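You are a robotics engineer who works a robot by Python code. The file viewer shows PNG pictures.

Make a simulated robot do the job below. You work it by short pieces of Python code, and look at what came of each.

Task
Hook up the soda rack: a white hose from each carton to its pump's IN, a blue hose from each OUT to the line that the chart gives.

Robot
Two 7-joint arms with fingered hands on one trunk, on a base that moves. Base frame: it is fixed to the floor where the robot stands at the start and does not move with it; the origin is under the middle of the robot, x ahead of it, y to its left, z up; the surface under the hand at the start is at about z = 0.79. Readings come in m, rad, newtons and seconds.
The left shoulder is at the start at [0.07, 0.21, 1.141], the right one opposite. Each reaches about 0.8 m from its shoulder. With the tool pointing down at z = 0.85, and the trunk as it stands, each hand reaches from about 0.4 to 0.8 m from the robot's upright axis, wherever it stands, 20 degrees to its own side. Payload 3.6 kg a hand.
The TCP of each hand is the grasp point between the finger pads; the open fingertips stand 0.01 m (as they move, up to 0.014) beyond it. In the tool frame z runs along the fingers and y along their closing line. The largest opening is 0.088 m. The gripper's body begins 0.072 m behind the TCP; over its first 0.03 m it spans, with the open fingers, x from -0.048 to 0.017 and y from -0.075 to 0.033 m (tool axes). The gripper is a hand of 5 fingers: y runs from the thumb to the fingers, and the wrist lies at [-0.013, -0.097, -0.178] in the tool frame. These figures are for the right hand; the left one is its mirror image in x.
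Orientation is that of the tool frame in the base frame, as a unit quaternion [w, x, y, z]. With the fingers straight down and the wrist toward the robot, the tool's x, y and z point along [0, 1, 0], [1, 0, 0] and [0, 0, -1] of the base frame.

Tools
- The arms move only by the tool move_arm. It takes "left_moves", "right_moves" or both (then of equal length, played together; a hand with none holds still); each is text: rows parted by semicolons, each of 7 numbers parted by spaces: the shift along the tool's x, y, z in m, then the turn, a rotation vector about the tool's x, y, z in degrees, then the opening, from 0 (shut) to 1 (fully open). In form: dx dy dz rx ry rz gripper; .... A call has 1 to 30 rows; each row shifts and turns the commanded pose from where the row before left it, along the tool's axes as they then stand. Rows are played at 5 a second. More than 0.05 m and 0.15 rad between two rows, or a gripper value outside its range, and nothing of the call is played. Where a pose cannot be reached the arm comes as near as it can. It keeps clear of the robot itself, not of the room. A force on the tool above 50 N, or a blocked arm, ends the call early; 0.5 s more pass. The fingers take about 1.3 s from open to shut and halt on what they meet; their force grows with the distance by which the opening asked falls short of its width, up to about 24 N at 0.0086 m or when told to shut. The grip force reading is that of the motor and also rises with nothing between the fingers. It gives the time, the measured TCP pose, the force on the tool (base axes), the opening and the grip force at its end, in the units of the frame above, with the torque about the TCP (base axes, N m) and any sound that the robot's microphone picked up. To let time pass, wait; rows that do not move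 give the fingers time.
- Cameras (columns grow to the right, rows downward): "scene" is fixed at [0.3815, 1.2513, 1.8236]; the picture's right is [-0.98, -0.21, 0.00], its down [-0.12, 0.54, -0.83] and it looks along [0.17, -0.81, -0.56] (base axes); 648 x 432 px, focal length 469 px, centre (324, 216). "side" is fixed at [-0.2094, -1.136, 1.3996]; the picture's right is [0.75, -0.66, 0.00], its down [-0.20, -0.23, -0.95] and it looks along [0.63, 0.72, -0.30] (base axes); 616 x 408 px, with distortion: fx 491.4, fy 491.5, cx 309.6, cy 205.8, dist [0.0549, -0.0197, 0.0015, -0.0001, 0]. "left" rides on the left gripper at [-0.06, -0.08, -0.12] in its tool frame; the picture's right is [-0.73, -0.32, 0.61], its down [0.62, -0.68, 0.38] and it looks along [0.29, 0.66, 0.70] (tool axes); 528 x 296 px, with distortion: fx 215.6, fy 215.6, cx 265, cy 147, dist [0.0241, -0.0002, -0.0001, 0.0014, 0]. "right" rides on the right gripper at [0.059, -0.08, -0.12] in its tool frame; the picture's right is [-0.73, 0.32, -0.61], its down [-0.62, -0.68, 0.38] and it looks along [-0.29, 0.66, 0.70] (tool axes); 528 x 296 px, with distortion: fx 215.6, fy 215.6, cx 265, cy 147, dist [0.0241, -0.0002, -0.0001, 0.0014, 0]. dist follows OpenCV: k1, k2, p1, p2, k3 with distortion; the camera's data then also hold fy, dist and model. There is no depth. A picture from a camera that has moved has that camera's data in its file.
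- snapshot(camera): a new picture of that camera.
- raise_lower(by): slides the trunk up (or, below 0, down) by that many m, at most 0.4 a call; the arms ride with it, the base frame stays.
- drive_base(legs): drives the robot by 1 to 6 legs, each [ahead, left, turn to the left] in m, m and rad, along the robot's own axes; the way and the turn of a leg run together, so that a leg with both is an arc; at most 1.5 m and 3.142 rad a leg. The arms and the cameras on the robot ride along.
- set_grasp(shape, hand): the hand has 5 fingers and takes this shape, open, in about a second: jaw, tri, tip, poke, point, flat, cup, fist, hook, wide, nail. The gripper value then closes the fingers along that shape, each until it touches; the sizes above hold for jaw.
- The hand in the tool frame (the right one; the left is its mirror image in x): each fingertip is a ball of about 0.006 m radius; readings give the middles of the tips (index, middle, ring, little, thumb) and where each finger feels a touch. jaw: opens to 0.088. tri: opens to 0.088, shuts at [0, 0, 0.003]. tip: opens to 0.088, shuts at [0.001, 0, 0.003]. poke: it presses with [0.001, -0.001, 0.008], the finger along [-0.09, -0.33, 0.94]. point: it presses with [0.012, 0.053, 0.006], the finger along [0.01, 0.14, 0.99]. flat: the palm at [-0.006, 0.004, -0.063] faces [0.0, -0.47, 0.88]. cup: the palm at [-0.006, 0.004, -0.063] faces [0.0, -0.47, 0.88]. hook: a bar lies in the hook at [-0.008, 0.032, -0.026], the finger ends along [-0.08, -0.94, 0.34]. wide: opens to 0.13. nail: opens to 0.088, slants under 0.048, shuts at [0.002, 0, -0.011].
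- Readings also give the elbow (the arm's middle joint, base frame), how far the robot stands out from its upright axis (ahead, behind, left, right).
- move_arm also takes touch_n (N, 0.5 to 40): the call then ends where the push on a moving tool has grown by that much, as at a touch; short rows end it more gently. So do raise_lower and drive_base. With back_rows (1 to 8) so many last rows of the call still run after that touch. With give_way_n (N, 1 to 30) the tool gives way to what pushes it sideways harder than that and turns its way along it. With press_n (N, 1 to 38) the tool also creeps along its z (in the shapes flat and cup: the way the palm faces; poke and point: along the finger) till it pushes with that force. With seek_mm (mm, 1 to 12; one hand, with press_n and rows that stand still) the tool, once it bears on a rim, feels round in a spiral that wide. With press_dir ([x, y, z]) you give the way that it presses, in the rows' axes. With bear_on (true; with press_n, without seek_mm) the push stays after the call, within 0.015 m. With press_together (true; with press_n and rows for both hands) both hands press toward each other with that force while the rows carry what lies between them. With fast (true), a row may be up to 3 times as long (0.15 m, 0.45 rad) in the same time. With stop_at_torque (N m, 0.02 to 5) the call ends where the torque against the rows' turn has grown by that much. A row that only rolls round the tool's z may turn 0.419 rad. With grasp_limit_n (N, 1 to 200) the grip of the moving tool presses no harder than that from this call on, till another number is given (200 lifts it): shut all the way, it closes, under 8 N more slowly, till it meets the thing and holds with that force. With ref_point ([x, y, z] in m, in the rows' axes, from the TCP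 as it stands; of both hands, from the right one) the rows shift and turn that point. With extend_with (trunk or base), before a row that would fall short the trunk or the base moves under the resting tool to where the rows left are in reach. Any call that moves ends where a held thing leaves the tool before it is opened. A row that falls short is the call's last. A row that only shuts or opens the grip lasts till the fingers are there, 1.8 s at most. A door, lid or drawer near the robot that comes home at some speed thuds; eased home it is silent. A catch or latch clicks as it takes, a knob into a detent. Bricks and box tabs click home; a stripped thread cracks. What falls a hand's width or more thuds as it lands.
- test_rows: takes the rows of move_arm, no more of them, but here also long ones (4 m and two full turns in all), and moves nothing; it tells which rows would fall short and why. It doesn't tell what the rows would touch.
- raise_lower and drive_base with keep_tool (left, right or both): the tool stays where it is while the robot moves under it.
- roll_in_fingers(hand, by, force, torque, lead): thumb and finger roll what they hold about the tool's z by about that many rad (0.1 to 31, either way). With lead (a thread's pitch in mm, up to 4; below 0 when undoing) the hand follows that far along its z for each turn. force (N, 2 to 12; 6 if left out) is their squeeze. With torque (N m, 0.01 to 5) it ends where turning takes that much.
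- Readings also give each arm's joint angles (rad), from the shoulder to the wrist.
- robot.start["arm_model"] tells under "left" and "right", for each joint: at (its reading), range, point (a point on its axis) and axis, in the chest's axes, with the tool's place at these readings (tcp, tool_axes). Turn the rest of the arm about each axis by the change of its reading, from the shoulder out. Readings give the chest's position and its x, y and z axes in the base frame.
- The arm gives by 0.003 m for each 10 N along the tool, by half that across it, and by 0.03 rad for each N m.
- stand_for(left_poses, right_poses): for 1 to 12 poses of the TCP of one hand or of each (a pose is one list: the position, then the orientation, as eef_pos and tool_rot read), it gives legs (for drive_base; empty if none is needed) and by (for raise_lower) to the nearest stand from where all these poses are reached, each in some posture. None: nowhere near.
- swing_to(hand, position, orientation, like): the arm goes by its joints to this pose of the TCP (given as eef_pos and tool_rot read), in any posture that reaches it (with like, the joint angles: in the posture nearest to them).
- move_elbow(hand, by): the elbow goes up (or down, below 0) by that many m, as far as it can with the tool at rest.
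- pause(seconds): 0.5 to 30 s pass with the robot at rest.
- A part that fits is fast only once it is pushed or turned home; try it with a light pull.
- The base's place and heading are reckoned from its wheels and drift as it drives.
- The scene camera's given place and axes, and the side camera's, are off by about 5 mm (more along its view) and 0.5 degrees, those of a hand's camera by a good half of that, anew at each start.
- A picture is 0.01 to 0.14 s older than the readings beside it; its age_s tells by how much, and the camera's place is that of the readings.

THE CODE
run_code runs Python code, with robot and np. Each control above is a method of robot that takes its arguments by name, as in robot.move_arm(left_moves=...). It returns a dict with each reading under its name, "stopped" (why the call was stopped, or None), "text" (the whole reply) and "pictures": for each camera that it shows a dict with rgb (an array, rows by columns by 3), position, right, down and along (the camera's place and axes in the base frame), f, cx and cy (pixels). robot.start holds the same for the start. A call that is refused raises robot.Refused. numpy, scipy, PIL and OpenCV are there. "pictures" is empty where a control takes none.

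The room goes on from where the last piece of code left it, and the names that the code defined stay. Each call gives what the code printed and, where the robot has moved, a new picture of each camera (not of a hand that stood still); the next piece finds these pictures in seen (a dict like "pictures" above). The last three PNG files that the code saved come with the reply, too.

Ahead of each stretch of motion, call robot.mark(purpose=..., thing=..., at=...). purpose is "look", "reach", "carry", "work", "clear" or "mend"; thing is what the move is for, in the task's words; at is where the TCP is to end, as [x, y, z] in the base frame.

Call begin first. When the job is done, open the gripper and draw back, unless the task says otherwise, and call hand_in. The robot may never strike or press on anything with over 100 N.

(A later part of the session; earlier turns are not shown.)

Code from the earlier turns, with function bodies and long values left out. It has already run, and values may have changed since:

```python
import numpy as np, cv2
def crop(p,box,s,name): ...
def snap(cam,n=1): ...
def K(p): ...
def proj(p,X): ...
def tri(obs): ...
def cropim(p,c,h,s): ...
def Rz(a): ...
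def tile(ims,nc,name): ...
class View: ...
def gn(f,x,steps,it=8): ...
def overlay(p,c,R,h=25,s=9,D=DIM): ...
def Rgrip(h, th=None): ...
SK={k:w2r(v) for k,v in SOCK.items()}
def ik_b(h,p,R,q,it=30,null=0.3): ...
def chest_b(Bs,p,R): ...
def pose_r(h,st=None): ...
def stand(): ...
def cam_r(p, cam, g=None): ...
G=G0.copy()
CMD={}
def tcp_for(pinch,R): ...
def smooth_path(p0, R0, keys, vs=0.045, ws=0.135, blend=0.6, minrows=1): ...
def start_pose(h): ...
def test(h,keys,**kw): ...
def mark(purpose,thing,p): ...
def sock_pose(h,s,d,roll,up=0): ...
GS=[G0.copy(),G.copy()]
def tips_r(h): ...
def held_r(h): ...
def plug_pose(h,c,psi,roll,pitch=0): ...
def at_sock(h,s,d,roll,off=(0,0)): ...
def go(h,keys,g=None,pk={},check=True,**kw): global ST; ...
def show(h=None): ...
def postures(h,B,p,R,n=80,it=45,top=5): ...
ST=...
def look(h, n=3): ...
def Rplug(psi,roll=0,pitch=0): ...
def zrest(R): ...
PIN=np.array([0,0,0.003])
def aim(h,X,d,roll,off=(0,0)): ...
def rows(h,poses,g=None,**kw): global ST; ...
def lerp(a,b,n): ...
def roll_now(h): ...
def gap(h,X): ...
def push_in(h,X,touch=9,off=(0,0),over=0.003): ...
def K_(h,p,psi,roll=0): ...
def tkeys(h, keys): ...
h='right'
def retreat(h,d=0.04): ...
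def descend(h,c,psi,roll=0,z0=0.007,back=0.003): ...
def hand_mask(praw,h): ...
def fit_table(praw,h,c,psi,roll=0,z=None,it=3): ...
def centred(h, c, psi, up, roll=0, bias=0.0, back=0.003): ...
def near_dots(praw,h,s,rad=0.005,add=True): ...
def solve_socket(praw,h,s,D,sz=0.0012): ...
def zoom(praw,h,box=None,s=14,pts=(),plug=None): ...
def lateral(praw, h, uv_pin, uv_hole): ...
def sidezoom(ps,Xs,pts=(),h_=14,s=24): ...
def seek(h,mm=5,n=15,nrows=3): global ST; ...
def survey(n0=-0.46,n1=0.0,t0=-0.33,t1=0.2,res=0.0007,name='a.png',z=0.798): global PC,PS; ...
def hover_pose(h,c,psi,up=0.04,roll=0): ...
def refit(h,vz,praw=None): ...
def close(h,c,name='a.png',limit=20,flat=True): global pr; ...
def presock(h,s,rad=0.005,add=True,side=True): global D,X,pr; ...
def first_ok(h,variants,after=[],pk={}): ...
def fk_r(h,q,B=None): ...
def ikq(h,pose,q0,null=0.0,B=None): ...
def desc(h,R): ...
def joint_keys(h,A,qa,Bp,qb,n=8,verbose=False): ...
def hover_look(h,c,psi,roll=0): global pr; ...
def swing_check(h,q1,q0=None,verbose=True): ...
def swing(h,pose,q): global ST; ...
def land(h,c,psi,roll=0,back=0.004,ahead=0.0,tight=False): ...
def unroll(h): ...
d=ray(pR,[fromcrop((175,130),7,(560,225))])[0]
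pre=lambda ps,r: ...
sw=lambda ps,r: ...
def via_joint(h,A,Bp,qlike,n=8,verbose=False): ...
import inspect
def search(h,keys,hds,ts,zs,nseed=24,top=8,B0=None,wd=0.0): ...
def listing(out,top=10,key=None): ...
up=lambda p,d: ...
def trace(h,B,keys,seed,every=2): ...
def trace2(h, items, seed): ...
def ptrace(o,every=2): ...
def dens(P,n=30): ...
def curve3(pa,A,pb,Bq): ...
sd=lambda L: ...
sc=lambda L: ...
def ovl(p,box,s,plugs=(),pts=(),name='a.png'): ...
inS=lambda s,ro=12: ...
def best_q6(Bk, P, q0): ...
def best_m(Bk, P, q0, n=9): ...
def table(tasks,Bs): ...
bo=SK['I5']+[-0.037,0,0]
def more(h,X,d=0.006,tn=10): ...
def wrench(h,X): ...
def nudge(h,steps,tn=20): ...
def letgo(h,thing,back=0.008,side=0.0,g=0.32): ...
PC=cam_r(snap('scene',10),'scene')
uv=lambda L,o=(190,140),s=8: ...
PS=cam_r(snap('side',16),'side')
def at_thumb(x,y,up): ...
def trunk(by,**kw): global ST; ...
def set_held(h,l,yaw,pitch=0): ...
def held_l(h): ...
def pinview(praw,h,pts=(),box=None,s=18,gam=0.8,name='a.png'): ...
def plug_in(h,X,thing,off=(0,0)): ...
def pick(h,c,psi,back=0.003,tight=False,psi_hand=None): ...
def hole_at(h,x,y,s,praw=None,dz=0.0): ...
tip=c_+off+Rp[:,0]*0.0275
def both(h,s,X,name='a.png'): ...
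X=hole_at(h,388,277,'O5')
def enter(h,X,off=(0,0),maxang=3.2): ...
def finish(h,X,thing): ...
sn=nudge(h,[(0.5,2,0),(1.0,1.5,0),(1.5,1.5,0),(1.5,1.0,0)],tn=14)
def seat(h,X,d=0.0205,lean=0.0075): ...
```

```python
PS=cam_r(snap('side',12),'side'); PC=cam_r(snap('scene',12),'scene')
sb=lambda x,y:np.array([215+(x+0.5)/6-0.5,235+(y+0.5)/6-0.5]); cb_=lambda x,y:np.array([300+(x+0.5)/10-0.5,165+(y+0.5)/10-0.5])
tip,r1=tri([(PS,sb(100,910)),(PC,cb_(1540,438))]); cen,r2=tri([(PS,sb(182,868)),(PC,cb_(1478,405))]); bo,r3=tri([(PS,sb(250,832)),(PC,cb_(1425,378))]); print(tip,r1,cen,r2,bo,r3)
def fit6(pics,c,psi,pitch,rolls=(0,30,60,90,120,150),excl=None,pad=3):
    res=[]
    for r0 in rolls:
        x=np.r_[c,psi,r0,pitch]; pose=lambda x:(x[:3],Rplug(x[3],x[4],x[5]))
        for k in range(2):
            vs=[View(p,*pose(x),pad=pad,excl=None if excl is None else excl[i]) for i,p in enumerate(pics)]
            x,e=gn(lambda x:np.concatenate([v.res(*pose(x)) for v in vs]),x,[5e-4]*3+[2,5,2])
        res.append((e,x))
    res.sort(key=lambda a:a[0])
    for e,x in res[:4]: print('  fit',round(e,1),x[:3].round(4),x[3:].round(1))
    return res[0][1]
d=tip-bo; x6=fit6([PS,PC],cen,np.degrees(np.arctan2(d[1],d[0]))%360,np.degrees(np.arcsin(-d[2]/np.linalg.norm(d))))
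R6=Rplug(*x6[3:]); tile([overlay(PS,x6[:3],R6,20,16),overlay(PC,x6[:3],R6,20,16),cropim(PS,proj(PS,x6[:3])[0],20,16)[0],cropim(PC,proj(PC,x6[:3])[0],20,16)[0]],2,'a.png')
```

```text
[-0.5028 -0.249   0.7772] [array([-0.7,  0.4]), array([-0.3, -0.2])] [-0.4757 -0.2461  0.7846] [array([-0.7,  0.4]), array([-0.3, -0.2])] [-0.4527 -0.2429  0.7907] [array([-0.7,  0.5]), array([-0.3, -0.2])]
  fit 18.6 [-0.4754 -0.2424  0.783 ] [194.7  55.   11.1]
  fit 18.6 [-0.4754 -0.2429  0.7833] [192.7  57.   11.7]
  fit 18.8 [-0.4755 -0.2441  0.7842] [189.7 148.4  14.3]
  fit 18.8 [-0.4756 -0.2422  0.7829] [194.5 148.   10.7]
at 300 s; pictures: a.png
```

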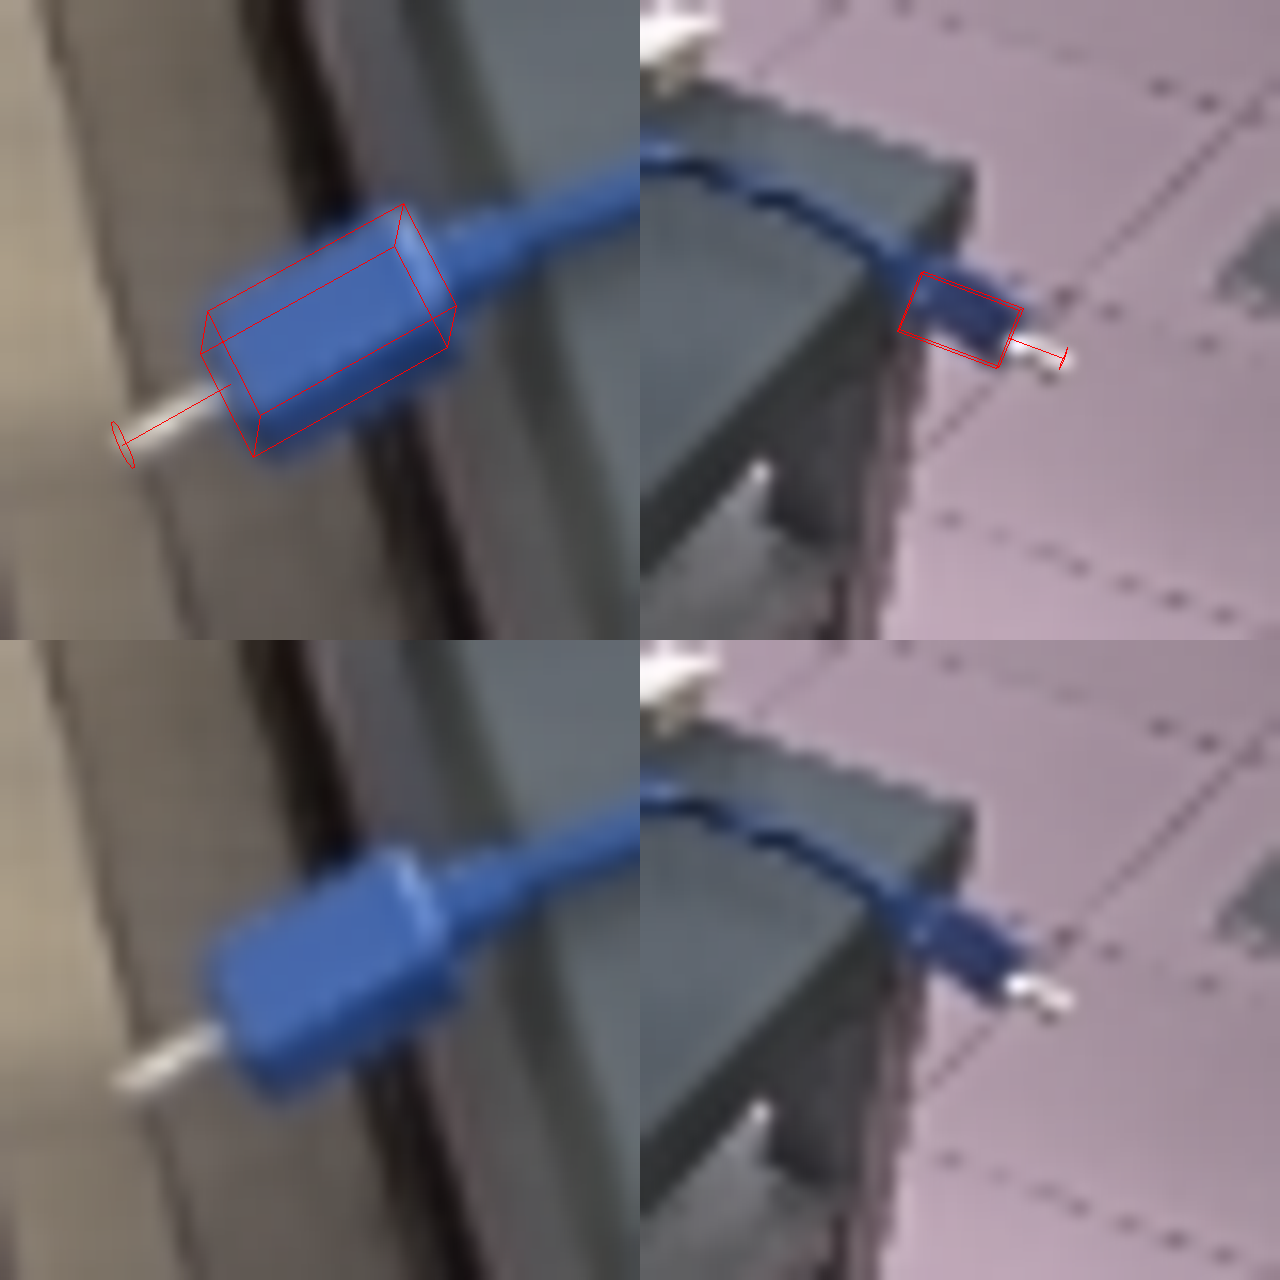

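```python
c6=np.array([-0.4755,-0.2445,0.7842])
def grip6(h,c,R,back=0.003,up=0.0,vz=-0.001):
    # hand on a plug of any attitude; up is along the plug's own up, drawn back along the hand's lean
    Rt=R@Rgrip(h); p=tcp_for(np.array(c)+R@[-back,0,up-vz],Rt); return p-Rt[:,1]*up*0.42,Rt
B=stand(); print(B)
for ro in (-33,-20,0,45,57):
    P=grip6(h,c6,Rplug(187,ro,15)); print(ro)
    for m,q,el in postures(h,B,*P,n=150,top=4): print('  ',round(m,2),q.round(2),fk_r(h,q)[2][[3,5]].round(2).tolist())
```

```text
[-0.7498 -0.0992  1.185   1.2518]
-33
   0.12 [ 2.08  2.01  2.33  1.44  0.57  1.29 -0.24] [[-0.33, -0.33, 1.16], [-0.39, -0.4, 0.89]]
   0.06 [-0.88  1.18 -1.1   1.44  0.7   1.35 -0.32] [[-0.31, -0.31, 1.15], [-0.39, -0.4, 0.89]]
   0.04 [ 2.36  1.94  1.92  1.44 -2.4  -1.38  2.79] [[-0.31, -0.3, 1.15], [-0.39, -0.4, 0.89]]
-20
   0.29 [ 2.16  1.85  2.11  1.67  0.89  1.13 -0.4 ] [[-0.29, -0.3, 1.18], [-0.4, -0.38, 0.92]]
   0.27 [ 2.19  1.84  2.07  1.67 -2.24 -1.13  2.73] [[-0.29, -0.3, 1.18], [-0.4, -0.38, 0.92]]
   0.21 [-0.64  1.32 -1.45  1.67  1.    1.21 -0.46] [[-0.28, -0.28, 1.17], [-0.4, -0.38, 0.92]]
   0.19 [-0.55  1.33 -1.57  1.67 -2.12 -1.23  2.66] [[-0.28, -0.27, 1.16], [-0.4, -0.38, 0.92]]
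0
   0.55 [ 2.22  1.69  2.02  1.96  1.35  0.87 -0.64] [[-0.27, -0.27, 1.2], [-0.42, -0.34, 0.96]]
   0.51 [ 2.39  1.69  1.84  1.96 -1.77 -0.89  2.49] [[-0.27, -0.26, 1.2], [-0.42, -0.34, 0.96]]
   0.49 [-0.47  1.46 -1.61  1.96 -1.75 -0.92  2.49] [[-0.26, -0.26, 1.2], [-0.42, -0.34, 0.96]]
   0.49 [-0.43  1.46 -1.66  1.96  1.4   0.93 -0.66] [[-0.26, -0.25, 1.2], [-0.42, -0.34, 0.96]]
45
   0.2 [-0.43  1.5  -1.28  2.31 -0.04 -0.78  1.37] [[-0.25, -0.24, 1.2], [-0.44, -0.2, 0.98]]
   0.2 [ 0.55  1.48 -2.3   2.31 -0.09 -0.78  1.48] [[-0.25, -0.22, 1.2], [-0.44, -0.2, 0.98]]
   0.2 [ 2.54  1.65  2.04  2.31 -0.03 -0.78  1.35] [[-0.26, -0.25, 1.2], [-0.44, -0.2, 0.98]]
57
   0.22 [-0.63  1.4  -0.92  2.3   0.36 -0.98  1.11] [[-0.26, -0.25, 1.18], [-0.44, -0.16, 0.97]]
   0.22 [ 0.06  1.44 -1.66  2.3   0.33 -0.94  1.23] [[-0.25, -0.23, 1.18], [-0.44, -0.16, 0.97]]
   0.22 [ 2.58  1.73  2.14  2.3   0.36 -0.97  1.12] [[-0.26, -0.25, 1.18], [-0.44, -0.16, 0.97]]
   0.08 [-0.58  1.41 -0.98  2.3  -2.78  0.97 -2.02] [[-0.26, -0.25, 1.18], [-0.44, -0.16, 0.97]]
at 300 s; pictures: none, as the robot has not moved
```

```python
def trace3(h,keys,q0=None,P0=None,B=None,every=3,pk={}):
    p0,R0=P0 or start_pose(h); q=np.array([ST[h+'_joint angles'] if q0 is None else q0],float); B=stand() if B is None else B; poses=smooth_path(p0,R0,keys,**pk); mm=9; s6=9
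    for i,(p_,R_) in enumerate(poses):
        pc,Rc_=chest_b(np.array([B]),p_,R_); q,m,pts=ik_b(h,pc,Rc_,q,it=7,null=0.15); mm=min(mm,m[0]); s6=min(s6,abs(q[0,5]))
        if every and (i%every==every-1 or i==len(poses)-1): print('  ',round(m[0],2),p_.round(2),q[0].round(2))
    print('  min margin',round(mm,2),'min |q6|',round(s6,2),len(poses),'rows'); return q[0]
R6=Rplug(187,-22,15); hp=grip6(h,c6,R6,up=0.04)
keys=[retreat(h,0.04),K_(h,[-0.17,-0.22,1.04],310,3),K_(h,[-0.36,-0.23,0.97],235,-8),grip6(h,c6,Rplug(192,-20,12),up=0.09),hp]
q=trace3(h,keys+[grip6(h,c6,R6)]); print(test(h,keys+[grip6(h,c6,R6)]))
trace3(h,[K_(h,[-0.45,-0.235,0.87],192,-12),K_(h,[-0.36,-0.2,1.02],245,0),K_(h,[-0.2,-0.13,1.11],320,5),sock_pose(h,'L4',0.06,8),sock_pose(h,'L4',0.0,8)],q,grip6(h,c6,R6))
```

```text
0.24 [-0.06 -0.25  1.03] [-0.13  2.33 -1.21  1.85 -1.49  0.64 -0.07]
   0.21 [-0.12 -0.23  1.04] [-0.12  2.36 -1.09  1.95 -1.28  0.95  0.17]
   0.21 [-0.18 -0.22  1.04] [-0.14  2.36 -1.02  1.98 -1.02  1.13  0.39]
   0.26 [-0.24 -0.22  1.02] [-0.15  2.3  -1.08  1.97 -0.75  1.15  0.52]
   0.31 [-0.29 -0.23  1.  ] [-0.12  2.24 -1.23  1.99 -0.49  1.11  0.59]
   0.39 [-0.35 -0.23  0.97] [-0.03  2.17 -1.48  2.03 -0.23  1.02  0.58]
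   0.46 [-0.41 -0.27  0.92] [ 0.2   1.98 -2.03  1.96  0.18  0.95  0.14]
   0.01 [-0.46 -0.3   0.86] [-0.02  1.46 -2.34  1.72  0.94  1.4  -0.53]
   0.09 [-0.47 -0.25  0.79] [-0.28  1.3  -1.89  1.63  1.07  1.32 -0.51]
  min margin -0.12 min |q6| 0.49 27 rows
every row is in reach
   0.37 [-0.45 -0.23  0.87] [-0.22  1.7  -1.82  1.94  0.78  1.04 -0.11]
   0.38 [-0.41 -0.22  0.94] [-0.25  2.06 -1.57  2.13  0.36  0.85  0.2 ]
   0.19 [-0.37 -0.2   1.  ] [-0.35  2.37 -1.31  2.24  0.04  0.86  0.41]
   0.04 [-0.33 -0.18  1.04] [-0.29  2.53 -1.1   2.23 -0.28  0.97  0.56]
   0.05 [-0.28 -0.16  1.07] [-0.13  2.52 -0.92  2.19 -0.64  1.15  0.67]
   0.06 [-0.23 -0.14  1.1 ] [-0.04  2.5  -0.78  2.17 -0.9   1.3   0.58]
   0.07 [-0.17 -0.13  1.11] [-0.02  2.49 -0.73  2.11 -1.14  1.29  0.32]
   0.16 [-0.08 -0.12  1.1 ] [-0.    2.4  -0.79  1.95 -1.4   1.15 -0.02]
   0.32 [ 0.01 -0.12  1.1 ] [-0.09  2.25 -0.75  1.59 -1.44  1.1  -0.35]
  min margin 0.03 min |q6| 0.84 27 rows
at 300 s; pictures: scene, side
```

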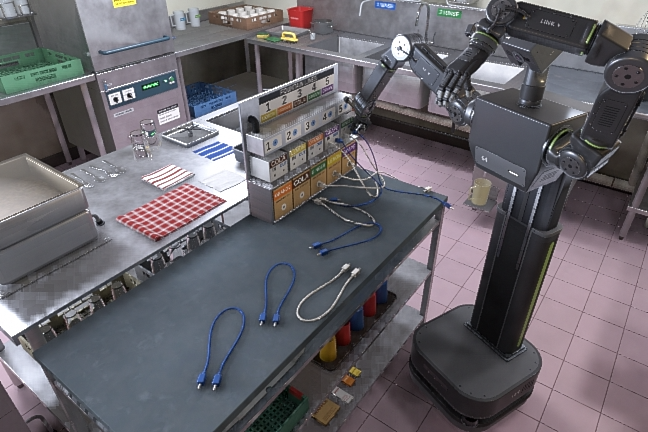

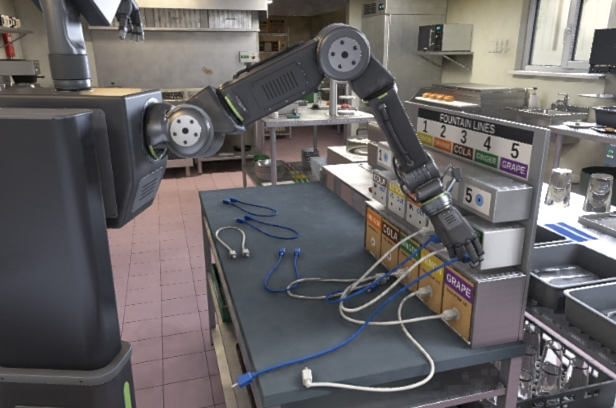

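```python
R6=Rplug(187,-12,15); hp=grip6(h,c6,R6,up=0.038)
keys=[retreat(h,0.04),K_(h,[-0.17,-0.22,1.04],310,3),K_(h,[-0.36,-0.23,0.97],235,-4),grip6(h,c6,Rplug(192,-8,12),up=0.085),hp]
mark('reach','free plug of the blue hose from GINGER pump OUT',hp[0])
ok=go(h,keys,g=0.36)
pr=look(h,6); PH=cam_r(pr,h); PS=cam_r(snap('side',8),'side'); PC=cam_r(snap('scene',8),'scene')
Rg=Rplug(187,-33,15); T_=tips_r(h)[[0,1,4]]
tile([ovl(PH,(205,150,305,235),9,[(c6,Rg)],T_,None),ovl(PS,(215,340,290,408),11,[(c6,Rg)],T_,None)],2,'a.png')
```

```text
go 26 rows; off mm [ 2.3 -0.5 -0.2] deg [ 0.09 -0.29 -0.27]
right p [-0.4758 -0.2697  0.8213] F [ 0.3 -0.1  0.5] w 0.0301 gf 0.0 q [ 0.1   1.36 -2.42  1.83  1.26  1.34 -0.64] t 306.1
at 306 s; pictures: scene, right, side, a.png
```

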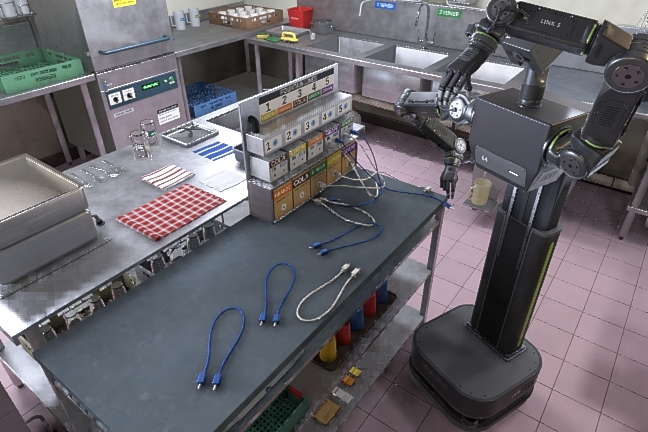

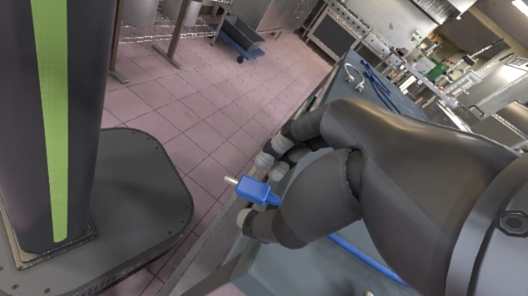

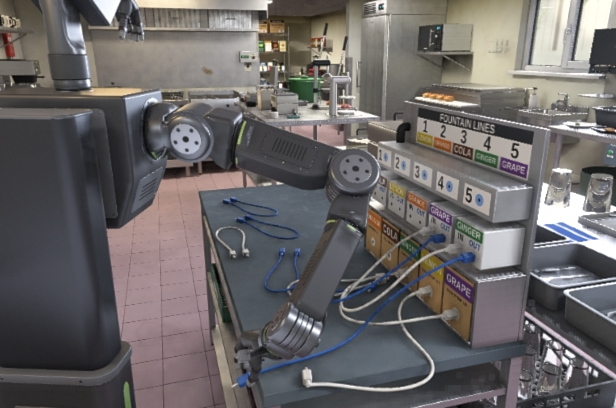

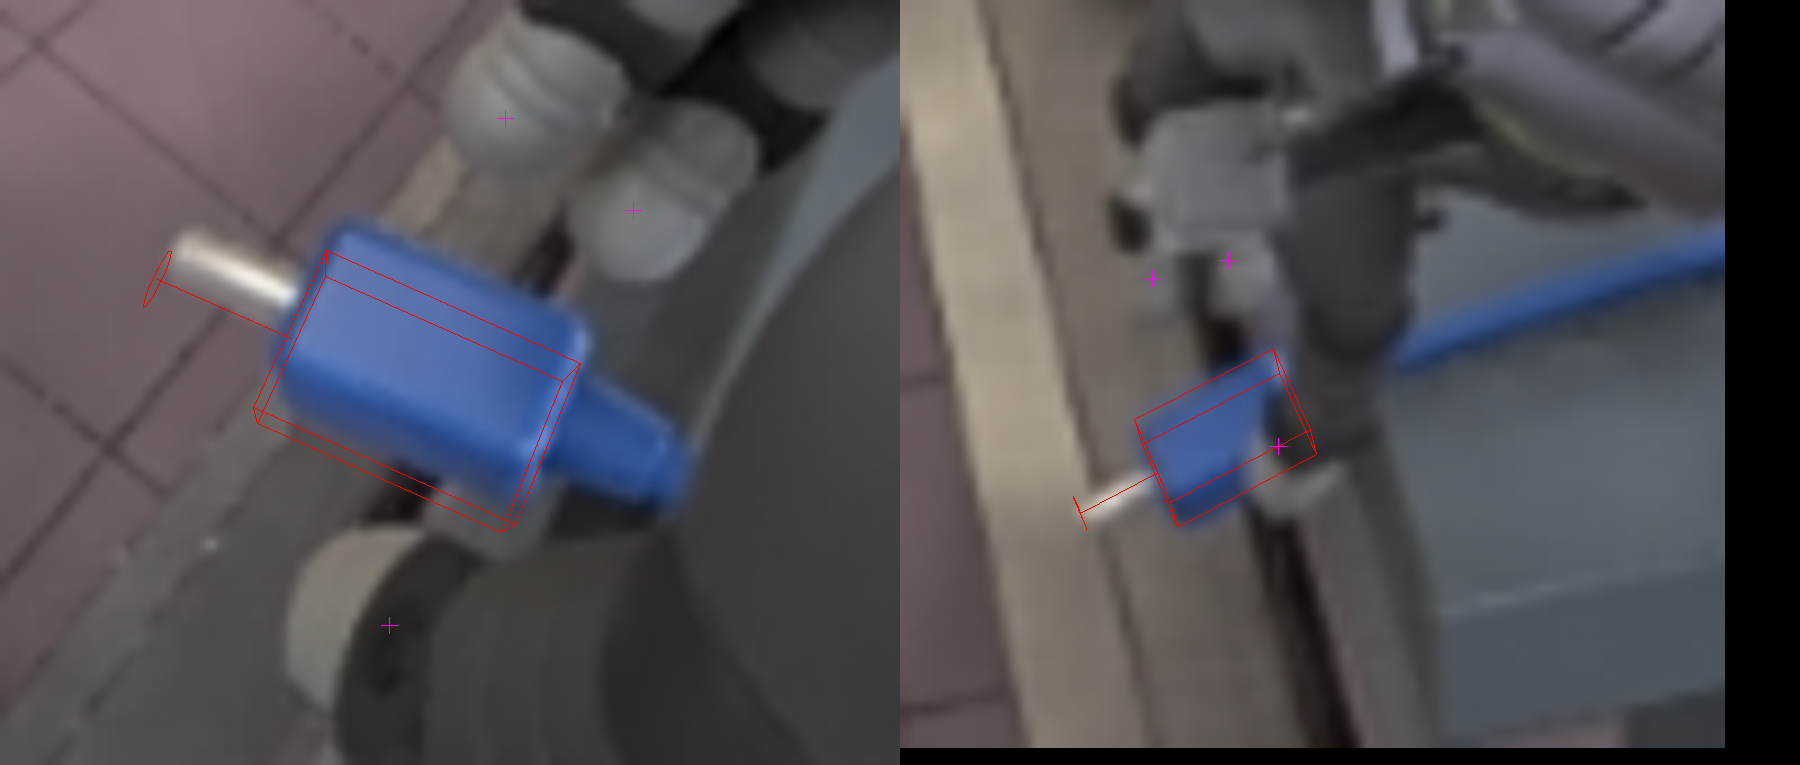

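```python
def fit_air(praw,h,c,psi,roll,pitch,z,sz=0.001):
    p=cam_r(praw,h); ex=hand_mask(praw,h); x=np.r_[c,psi,roll,pitch]; pose=lambda x:(x[:3],Rplug(x[3],x[4],x[5]))
    for k in range(3):
        v=View(p,*pose(x),pad=4,excl=ex); x,e=gn(lambda x:np.r_[v.res(*pose(x))/45,(x[2]-z)/sz,(x[5]-pitch)/2.0,(x[4]-roll)/15],x,[5e-4]*3+[2,4,2])
    print(x[:3].round(4),x[3:].round(1),round(e*45,1)); return x
for r0 in (-10,-25): x6=fit_air(pr,h,np.array([-0.4745,-0.2418,0.7868]),187,r0,14,0.787)
ovl(PH,(205,150,305,235),11,[(x6[:3],Rplug(*x6[3:]))],T_,'a.png')
```

```text
[-0.4761 -0.2415  0.7859] [183.6 -24.4  18.8] 15.7
[-0.4759 -0.2406  0.7849] [182.6 -25.   20. ] 15.7
at 306 s; pictures: a.png
```

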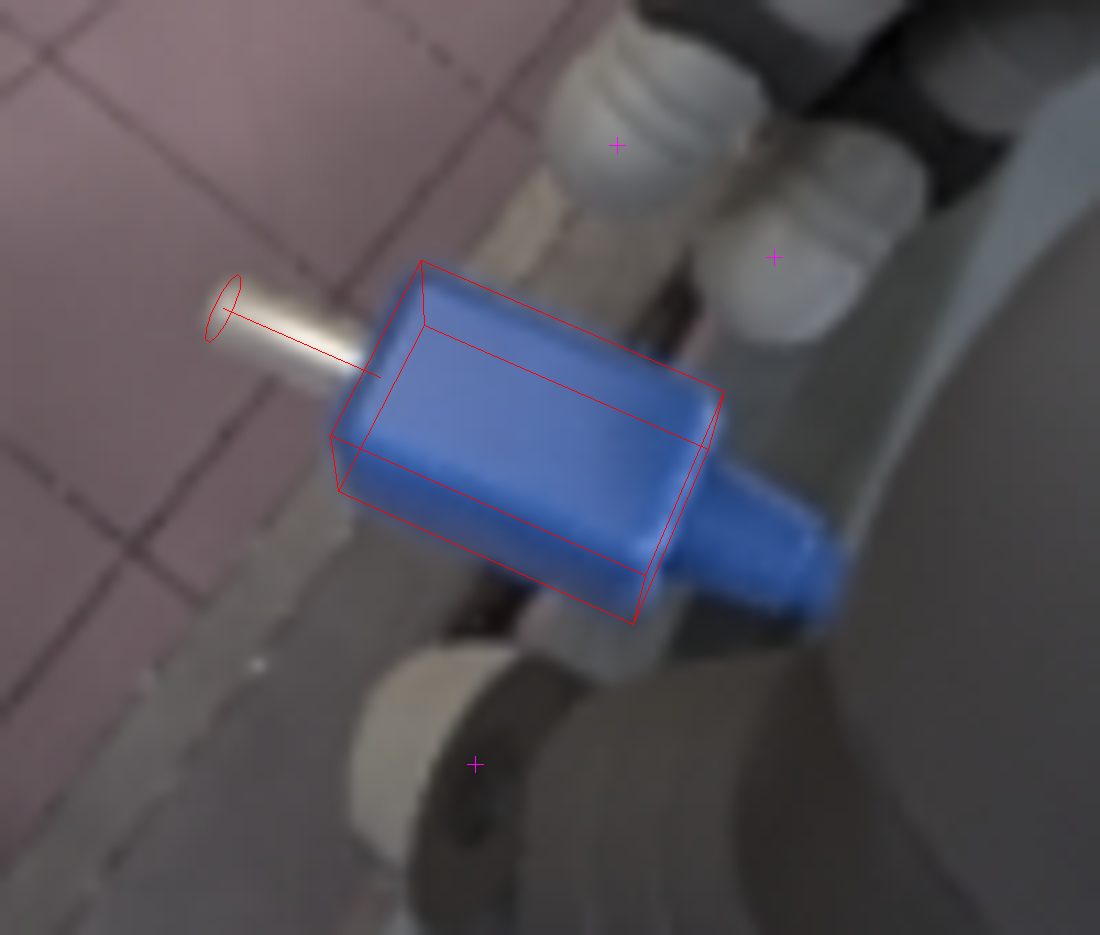

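```python
c6=np.array([-0.476,-0.2418,0.7863]); R6=Rplug(186,-17,16)
e=grip6(h,c6,R6,back=0.0025); m=grip6(h,c6,R6,back=0.0025,up=0.014); m=(e[0]+R6[:,2]*0.014,m[1]); a=start_pose(h)
print(tkeys(h,[m,e]))
rows(h,lerp(a,m,5)+lerp(m,e,4),touch_n=3)
pr=look(h,6); PH=cam_r(pr,h); x6=fit_air(pr,h,c6,185,-22,16,0.7863); T_=tips_r(h)[[0,1,4]]
PS=cam_r(snap('side',8),'side'); PC=cam_r(snap('scene',8),'scene'); pl=[(x6[:3],Rplug(*x6[3:]))]
tile([ovl(PH,(205,150,295,235),7,pl,T_,None),ovl(PS,(215,350,275,408),10,pl,T_,None),ovl(PC,(432,188,464,218),20,pl,T_,None)],3,'a.png')
pt,R=pose_r(h); print((Rgrip(h)@(R.T@(x6[:3]-pt)-PIN)).round(4))
```

```text
every row is in reach
right p [-0.4737 -0.2415  0.788 ] F [-0.4 -0.1 -0.2] w 0.0301 gf 0.0 q [-0.14  1.32 -2.05  1.73  1.19  1.28 -0.58] t 308.4
[-0.4754 -0.241   0.7851] [179.7 -24.2  21.8] 17.5
[ 0.0021 -0.0001 -0.0007]
at 308 s; pictures: scene, right, side, a.png
```

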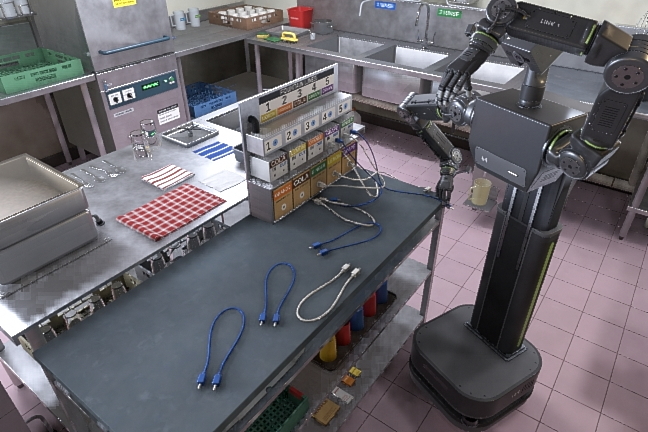

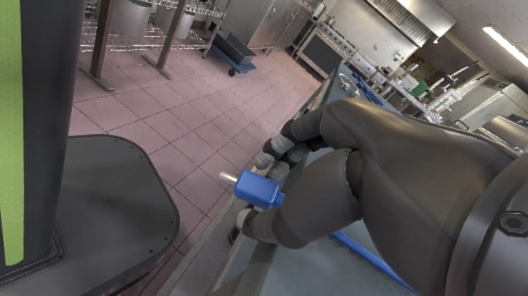

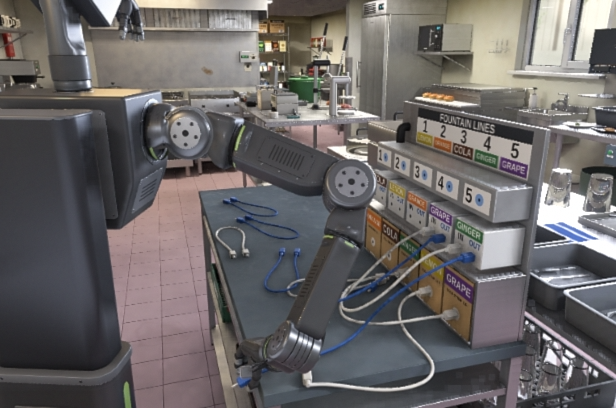

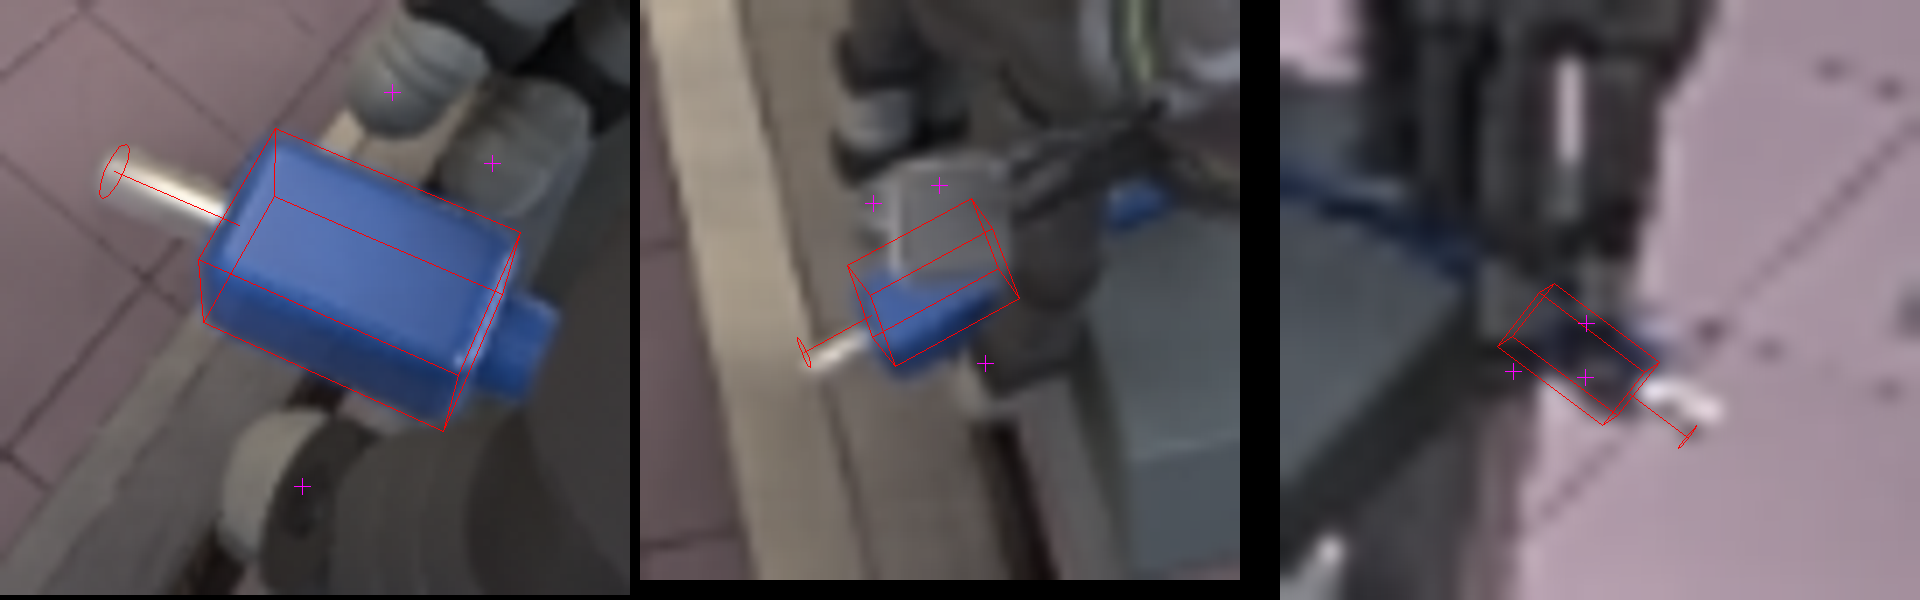

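```python
a=start_pose(h); rows(h,[a,a],g=0.0,grasp_limit_n=20)
pr=look(h,6); set_held(h,[2.5,0.5,0.0],0); refit(h,0.0); print(held_l(h)); unroll(h); pinview(pr,h,box=(205,152,290,215),s=14)
```

```text
right p [-0.4736 -0.2416  0.788 ] F [ 0.7  0.2 -1.1] w 0.01 gf 20.3 q [-0.14  1.32 -2.05  1.73  1.2   1.28 -0.58] t 310.2
   tips [[8.1, 10.1, 3.6], [-0.5, -14.1, 1.5]] touch [[7.0, 6.7, 3.4], [-7.0, 7.0, 2.5], [0.7, -10.0, 1.3]]
held: centre [ 3.1  1.5 -0. ] tip [30.7  2.3 -0. ] roll/pitch/yaw [2.5 0.  1.6] change [ 0.6  1.  -0.   2.5  0.   1.6] e 17.4
(array([ 3.1,  1.5, -0. ]), array([2.5, 0. , 1.6]))
at 310 s; pictures: scene, right, side, a.png
```

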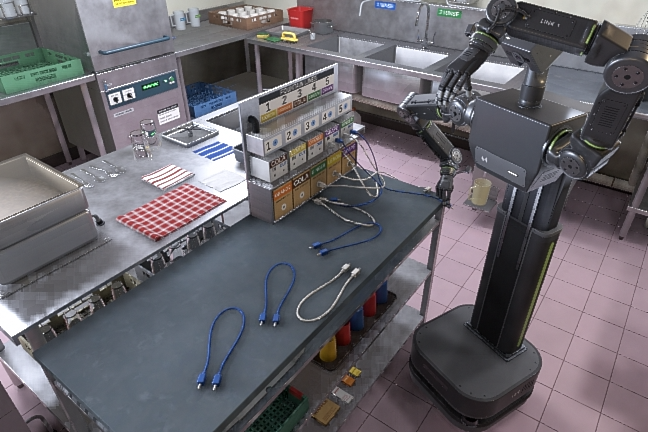

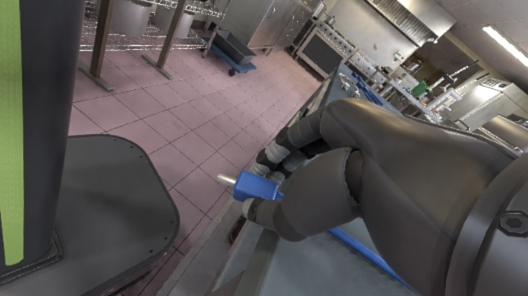

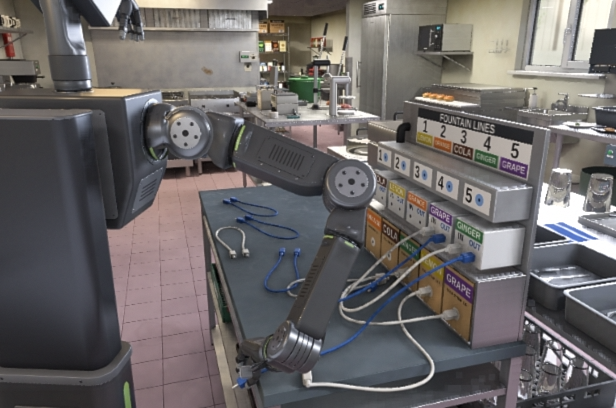

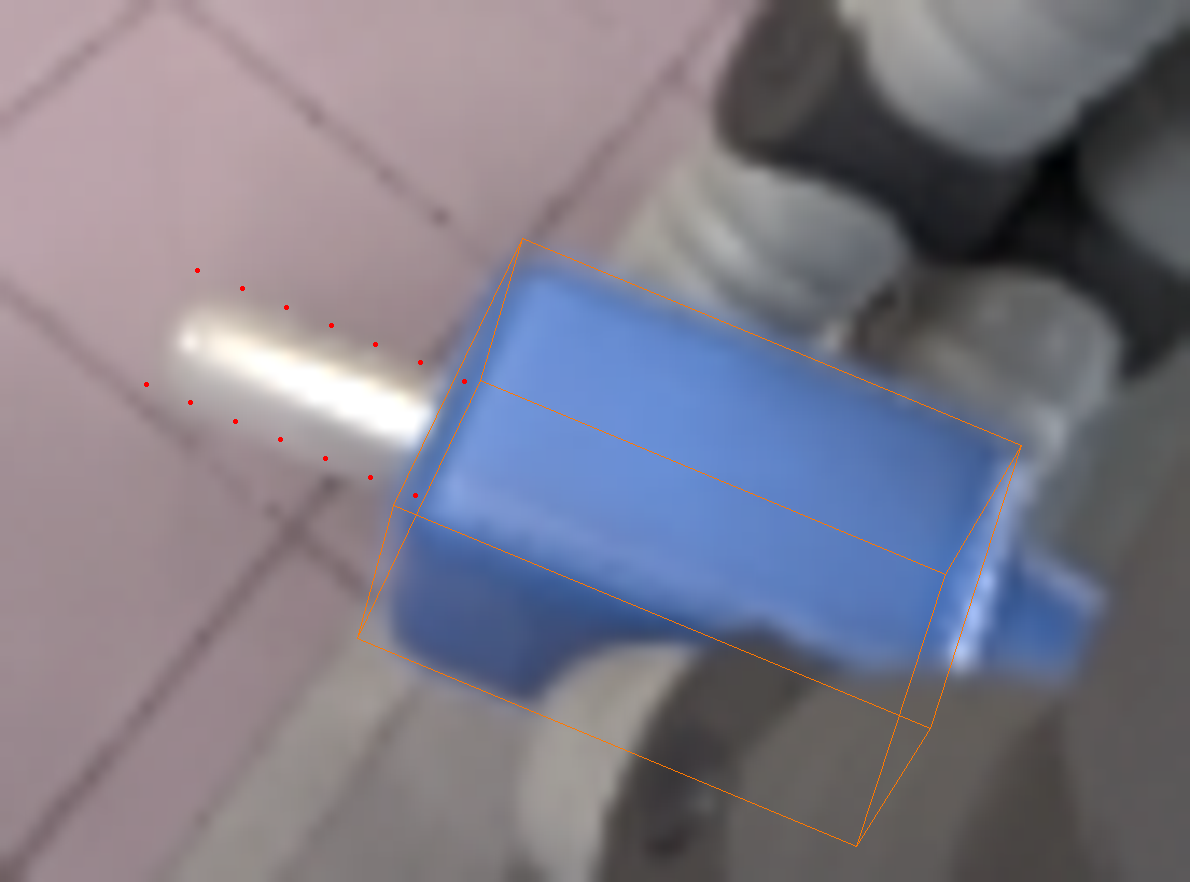

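```python
mark('carry','blue hose plug from GINGER pump OUT to line 4',at_sock(h,'L4',0.024,8)[0])
B=stand()+[0,0,0,0.05]; a=start_pose(h); P0=(a[0]+[0,0,0.05],a[1])
keys=[plug_pose(h,[-0.44,-0.23,0.93],195,-10,5),plug_pose(h,[-0.35,-0.2,1.04],245,0),plug_pose(h,[-0.2,-0.13,1.115],320,5),at_sock(h,'L4',0.08,8),at_sock(h,'L4',0.026,8)]
trace3(h,keys,None,P0,B)
trunk(0.05)
ok=go(h,keys)
if ok: pr=look(h,8); D=near_dots(pr,h,'L4',0.006,False); X=solve_socket(pr,h,'L4',D); gap(h,X); both(h,'L4',X)
```

```text
0.46 [-0.43 -0.23  0.93] [-0.1   1.8  -1.9   2.03  0.77  0.95 -0.13]
   0.37 [-0.39 -0.21  0.99] [-0.22  2.1  -1.54  2.14  0.3   0.8   0.26]
   0.23 [-0.35 -0.2   1.04] [-0.36  2.34 -1.23  2.19 -0.03  0.85  0.49]
   0.13 [-0.31 -0.18  1.06] [-0.34  2.44 -1.02  2.17 -0.35  0.95  0.61]
   0.12 [-0.27 -0.16  1.09] [-0.24  2.45 -0.86  2.15 -0.69  1.08  0.67]
   0.12 [-0.22 -0.14  1.11] [-0.16  2.44 -0.74  2.15 -0.98  1.2   0.59]
   0.16 [-0.16 -0.12  1.11] [-0.13  2.4  -0.74  2.09 -1.26  1.17  0.36]
   0.25 [-0.07 -0.12  1.1 ] [-0.09  2.32 -0.81  1.94 -1.53  1.04  0.04]
   0.35 [-0.02 -0.12  1.1 ] [-0.14  2.22 -0.77  1.7  -1.51  1.03 -0.16]
  min margin 0.12 min |q6| 0.8 26 rows
right p [-0.4731 -0.24    0.8377] F [ 0.6  0.1 -0.5] w 0.0101 gf 19.4 q [-0.16  1.32 -2.03  1.73  1.19  1.27 -0.57] t 311.6
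   tips [[6.5, 10.5, 2.7], [1.5, -14.3, 1.6]] touch [[6.8, 6.1, 3.1], [-6.9, 6.9, 3.3], [0.3, -9.4, 2.0]]
[-0.75  -0.099  1.185  1.302]
go 26 rows; off mm [-1.6 -0.9  3.6] deg [-0.03 -0.36  0.3 ]
right p [-0.017  -0.1197  1.1053] F [ 0.5  0.4 -1.6] w 0.0099 gf 20.4 q [-0.09  2.22 -0.8   1.73 -1.53  1.03 -0.14] t 317.5
   tips [[6.5, 10.5, 2.7], [1.5, -14.3, 1.6]] touch [[6.9, 6.7, 3.1], [-5.8, 6.9, 3.0], [1.0, -10.0, 2.5]]
{'L4': ([3.7, 2.9], 0.3)}
no holes seen
body front - socket mm [-26.4  -0.5   1.9] axis [1.    0.002 0.005]
at 320 s; pictures: scene, right, left, side, a.png
```

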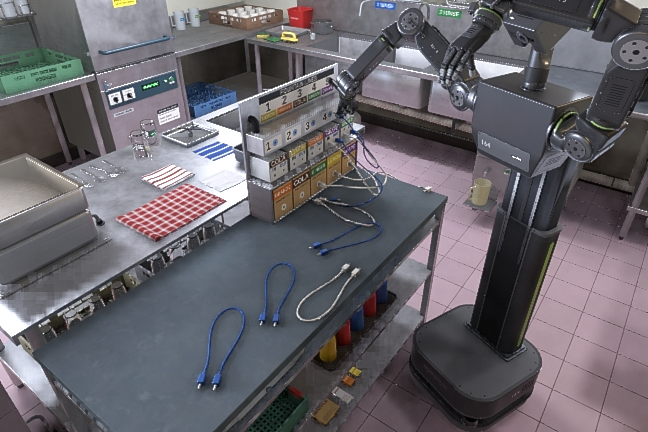

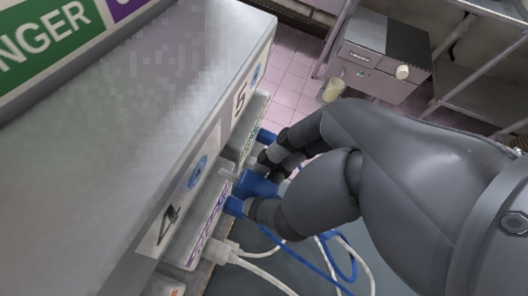

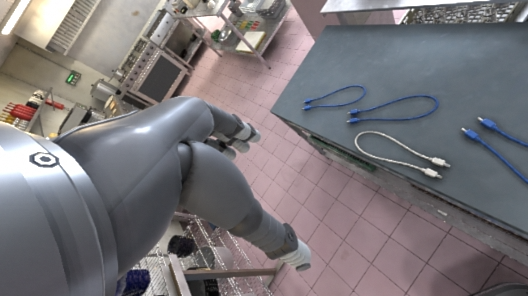

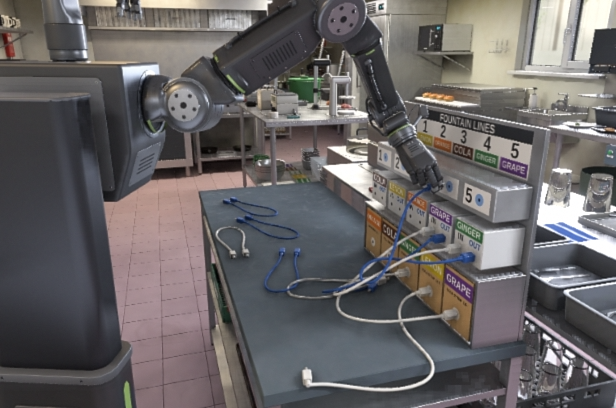

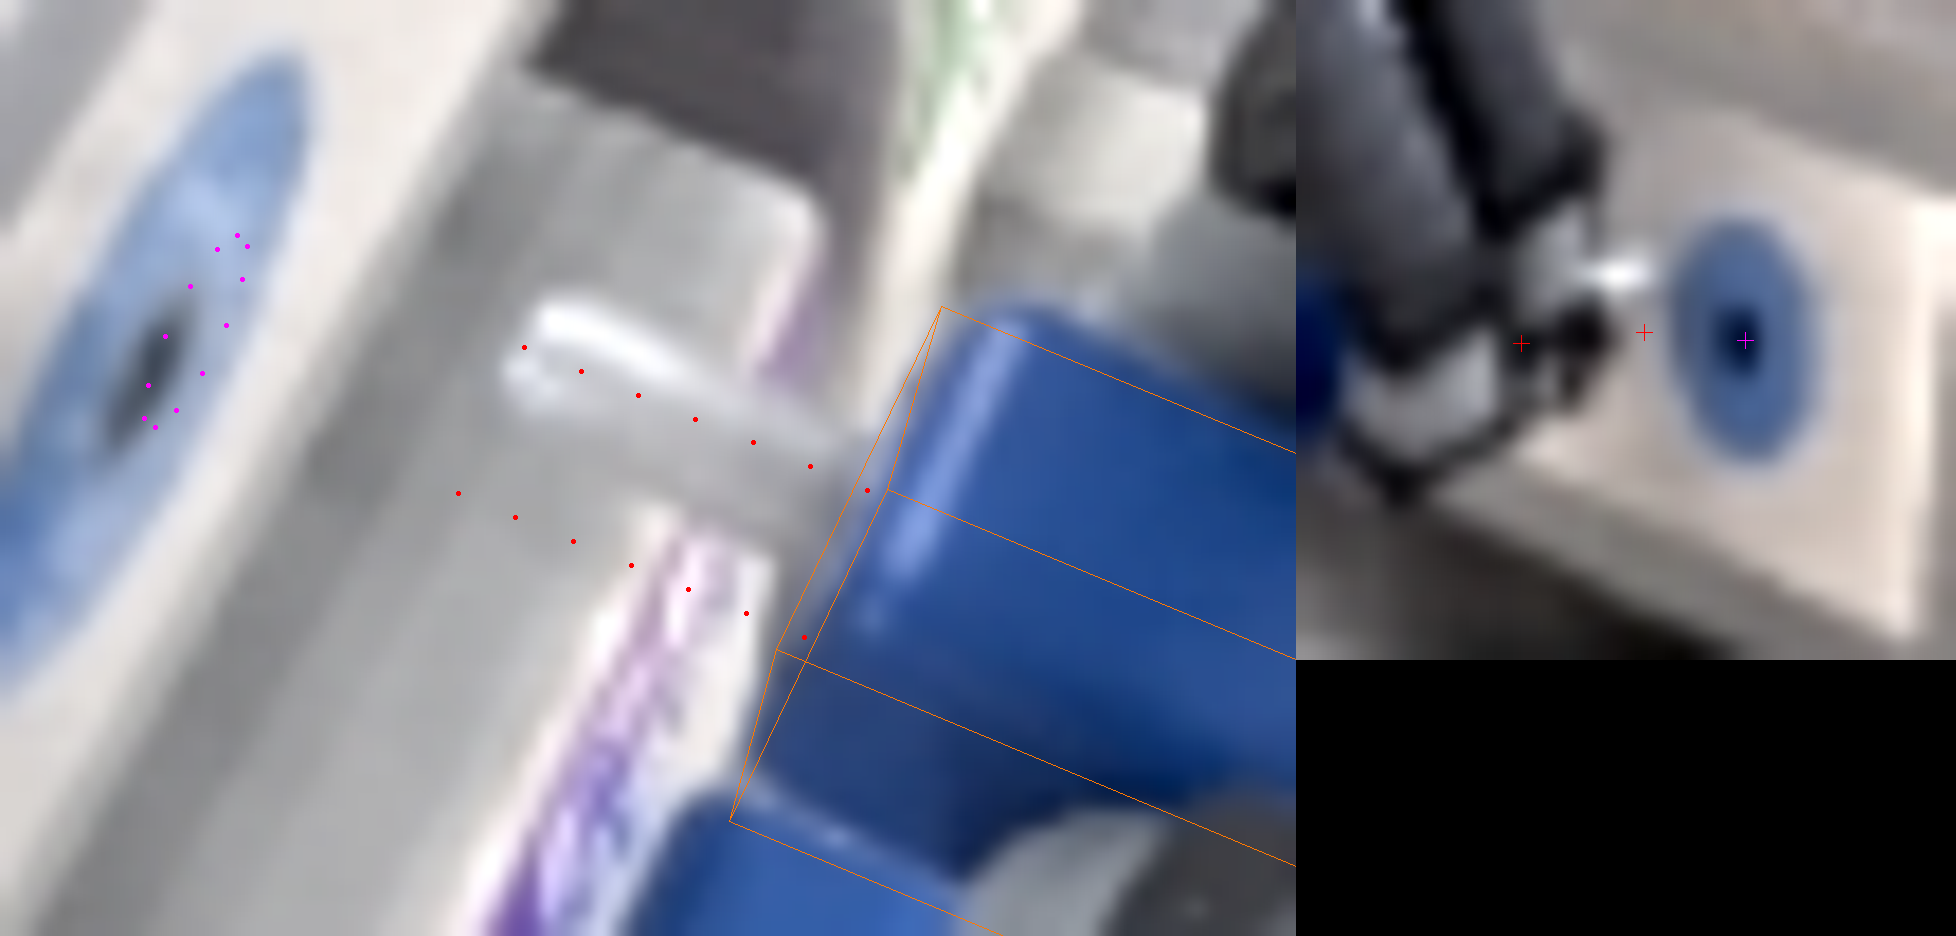

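```python
def fresh(h):
    global ST
    ST=robot.pause(seconds=0.5); CMD.pop(h,None); show(h); print(stand().round(4))
fresh(h); pr=look(h,8); X=SK['L4'].copy(); gap(h,X)
PS=cam_r(snap('side',10),'side'); T_=tips_r(h); c_,Rp=held_r(h)
tile([pinview(pr,h,[X],name=None,s=13),ovl(PS,(415,165,465,205),18,[(c_,Rp)],list(T_)+[X],None)],2,'a.png')
```

```text
right p [-0.0166 -0.1201  1.1048] F [ 0.5  0.  -0.8] w 0.0096 gf 20.2 q [-0.09  2.22 -0.8   1.73 -1.53  1.03 -0.14] t 322.0
   tips [[6.5, 10.5, 2.7], [-0.3, -13.8, 2.0]] touch [[7.1, 7.1, 3.2], [-6.4, 6.3, 3.0], [0.0, -9.9, 1.6]]
[-0.7498 -0.0992  1.185   1.3017]
body front - socket mm [-26.6  -1.    3. ] axis [1.    0.003 0.006]
at 322 s; pictures: scene, side, a.png
```

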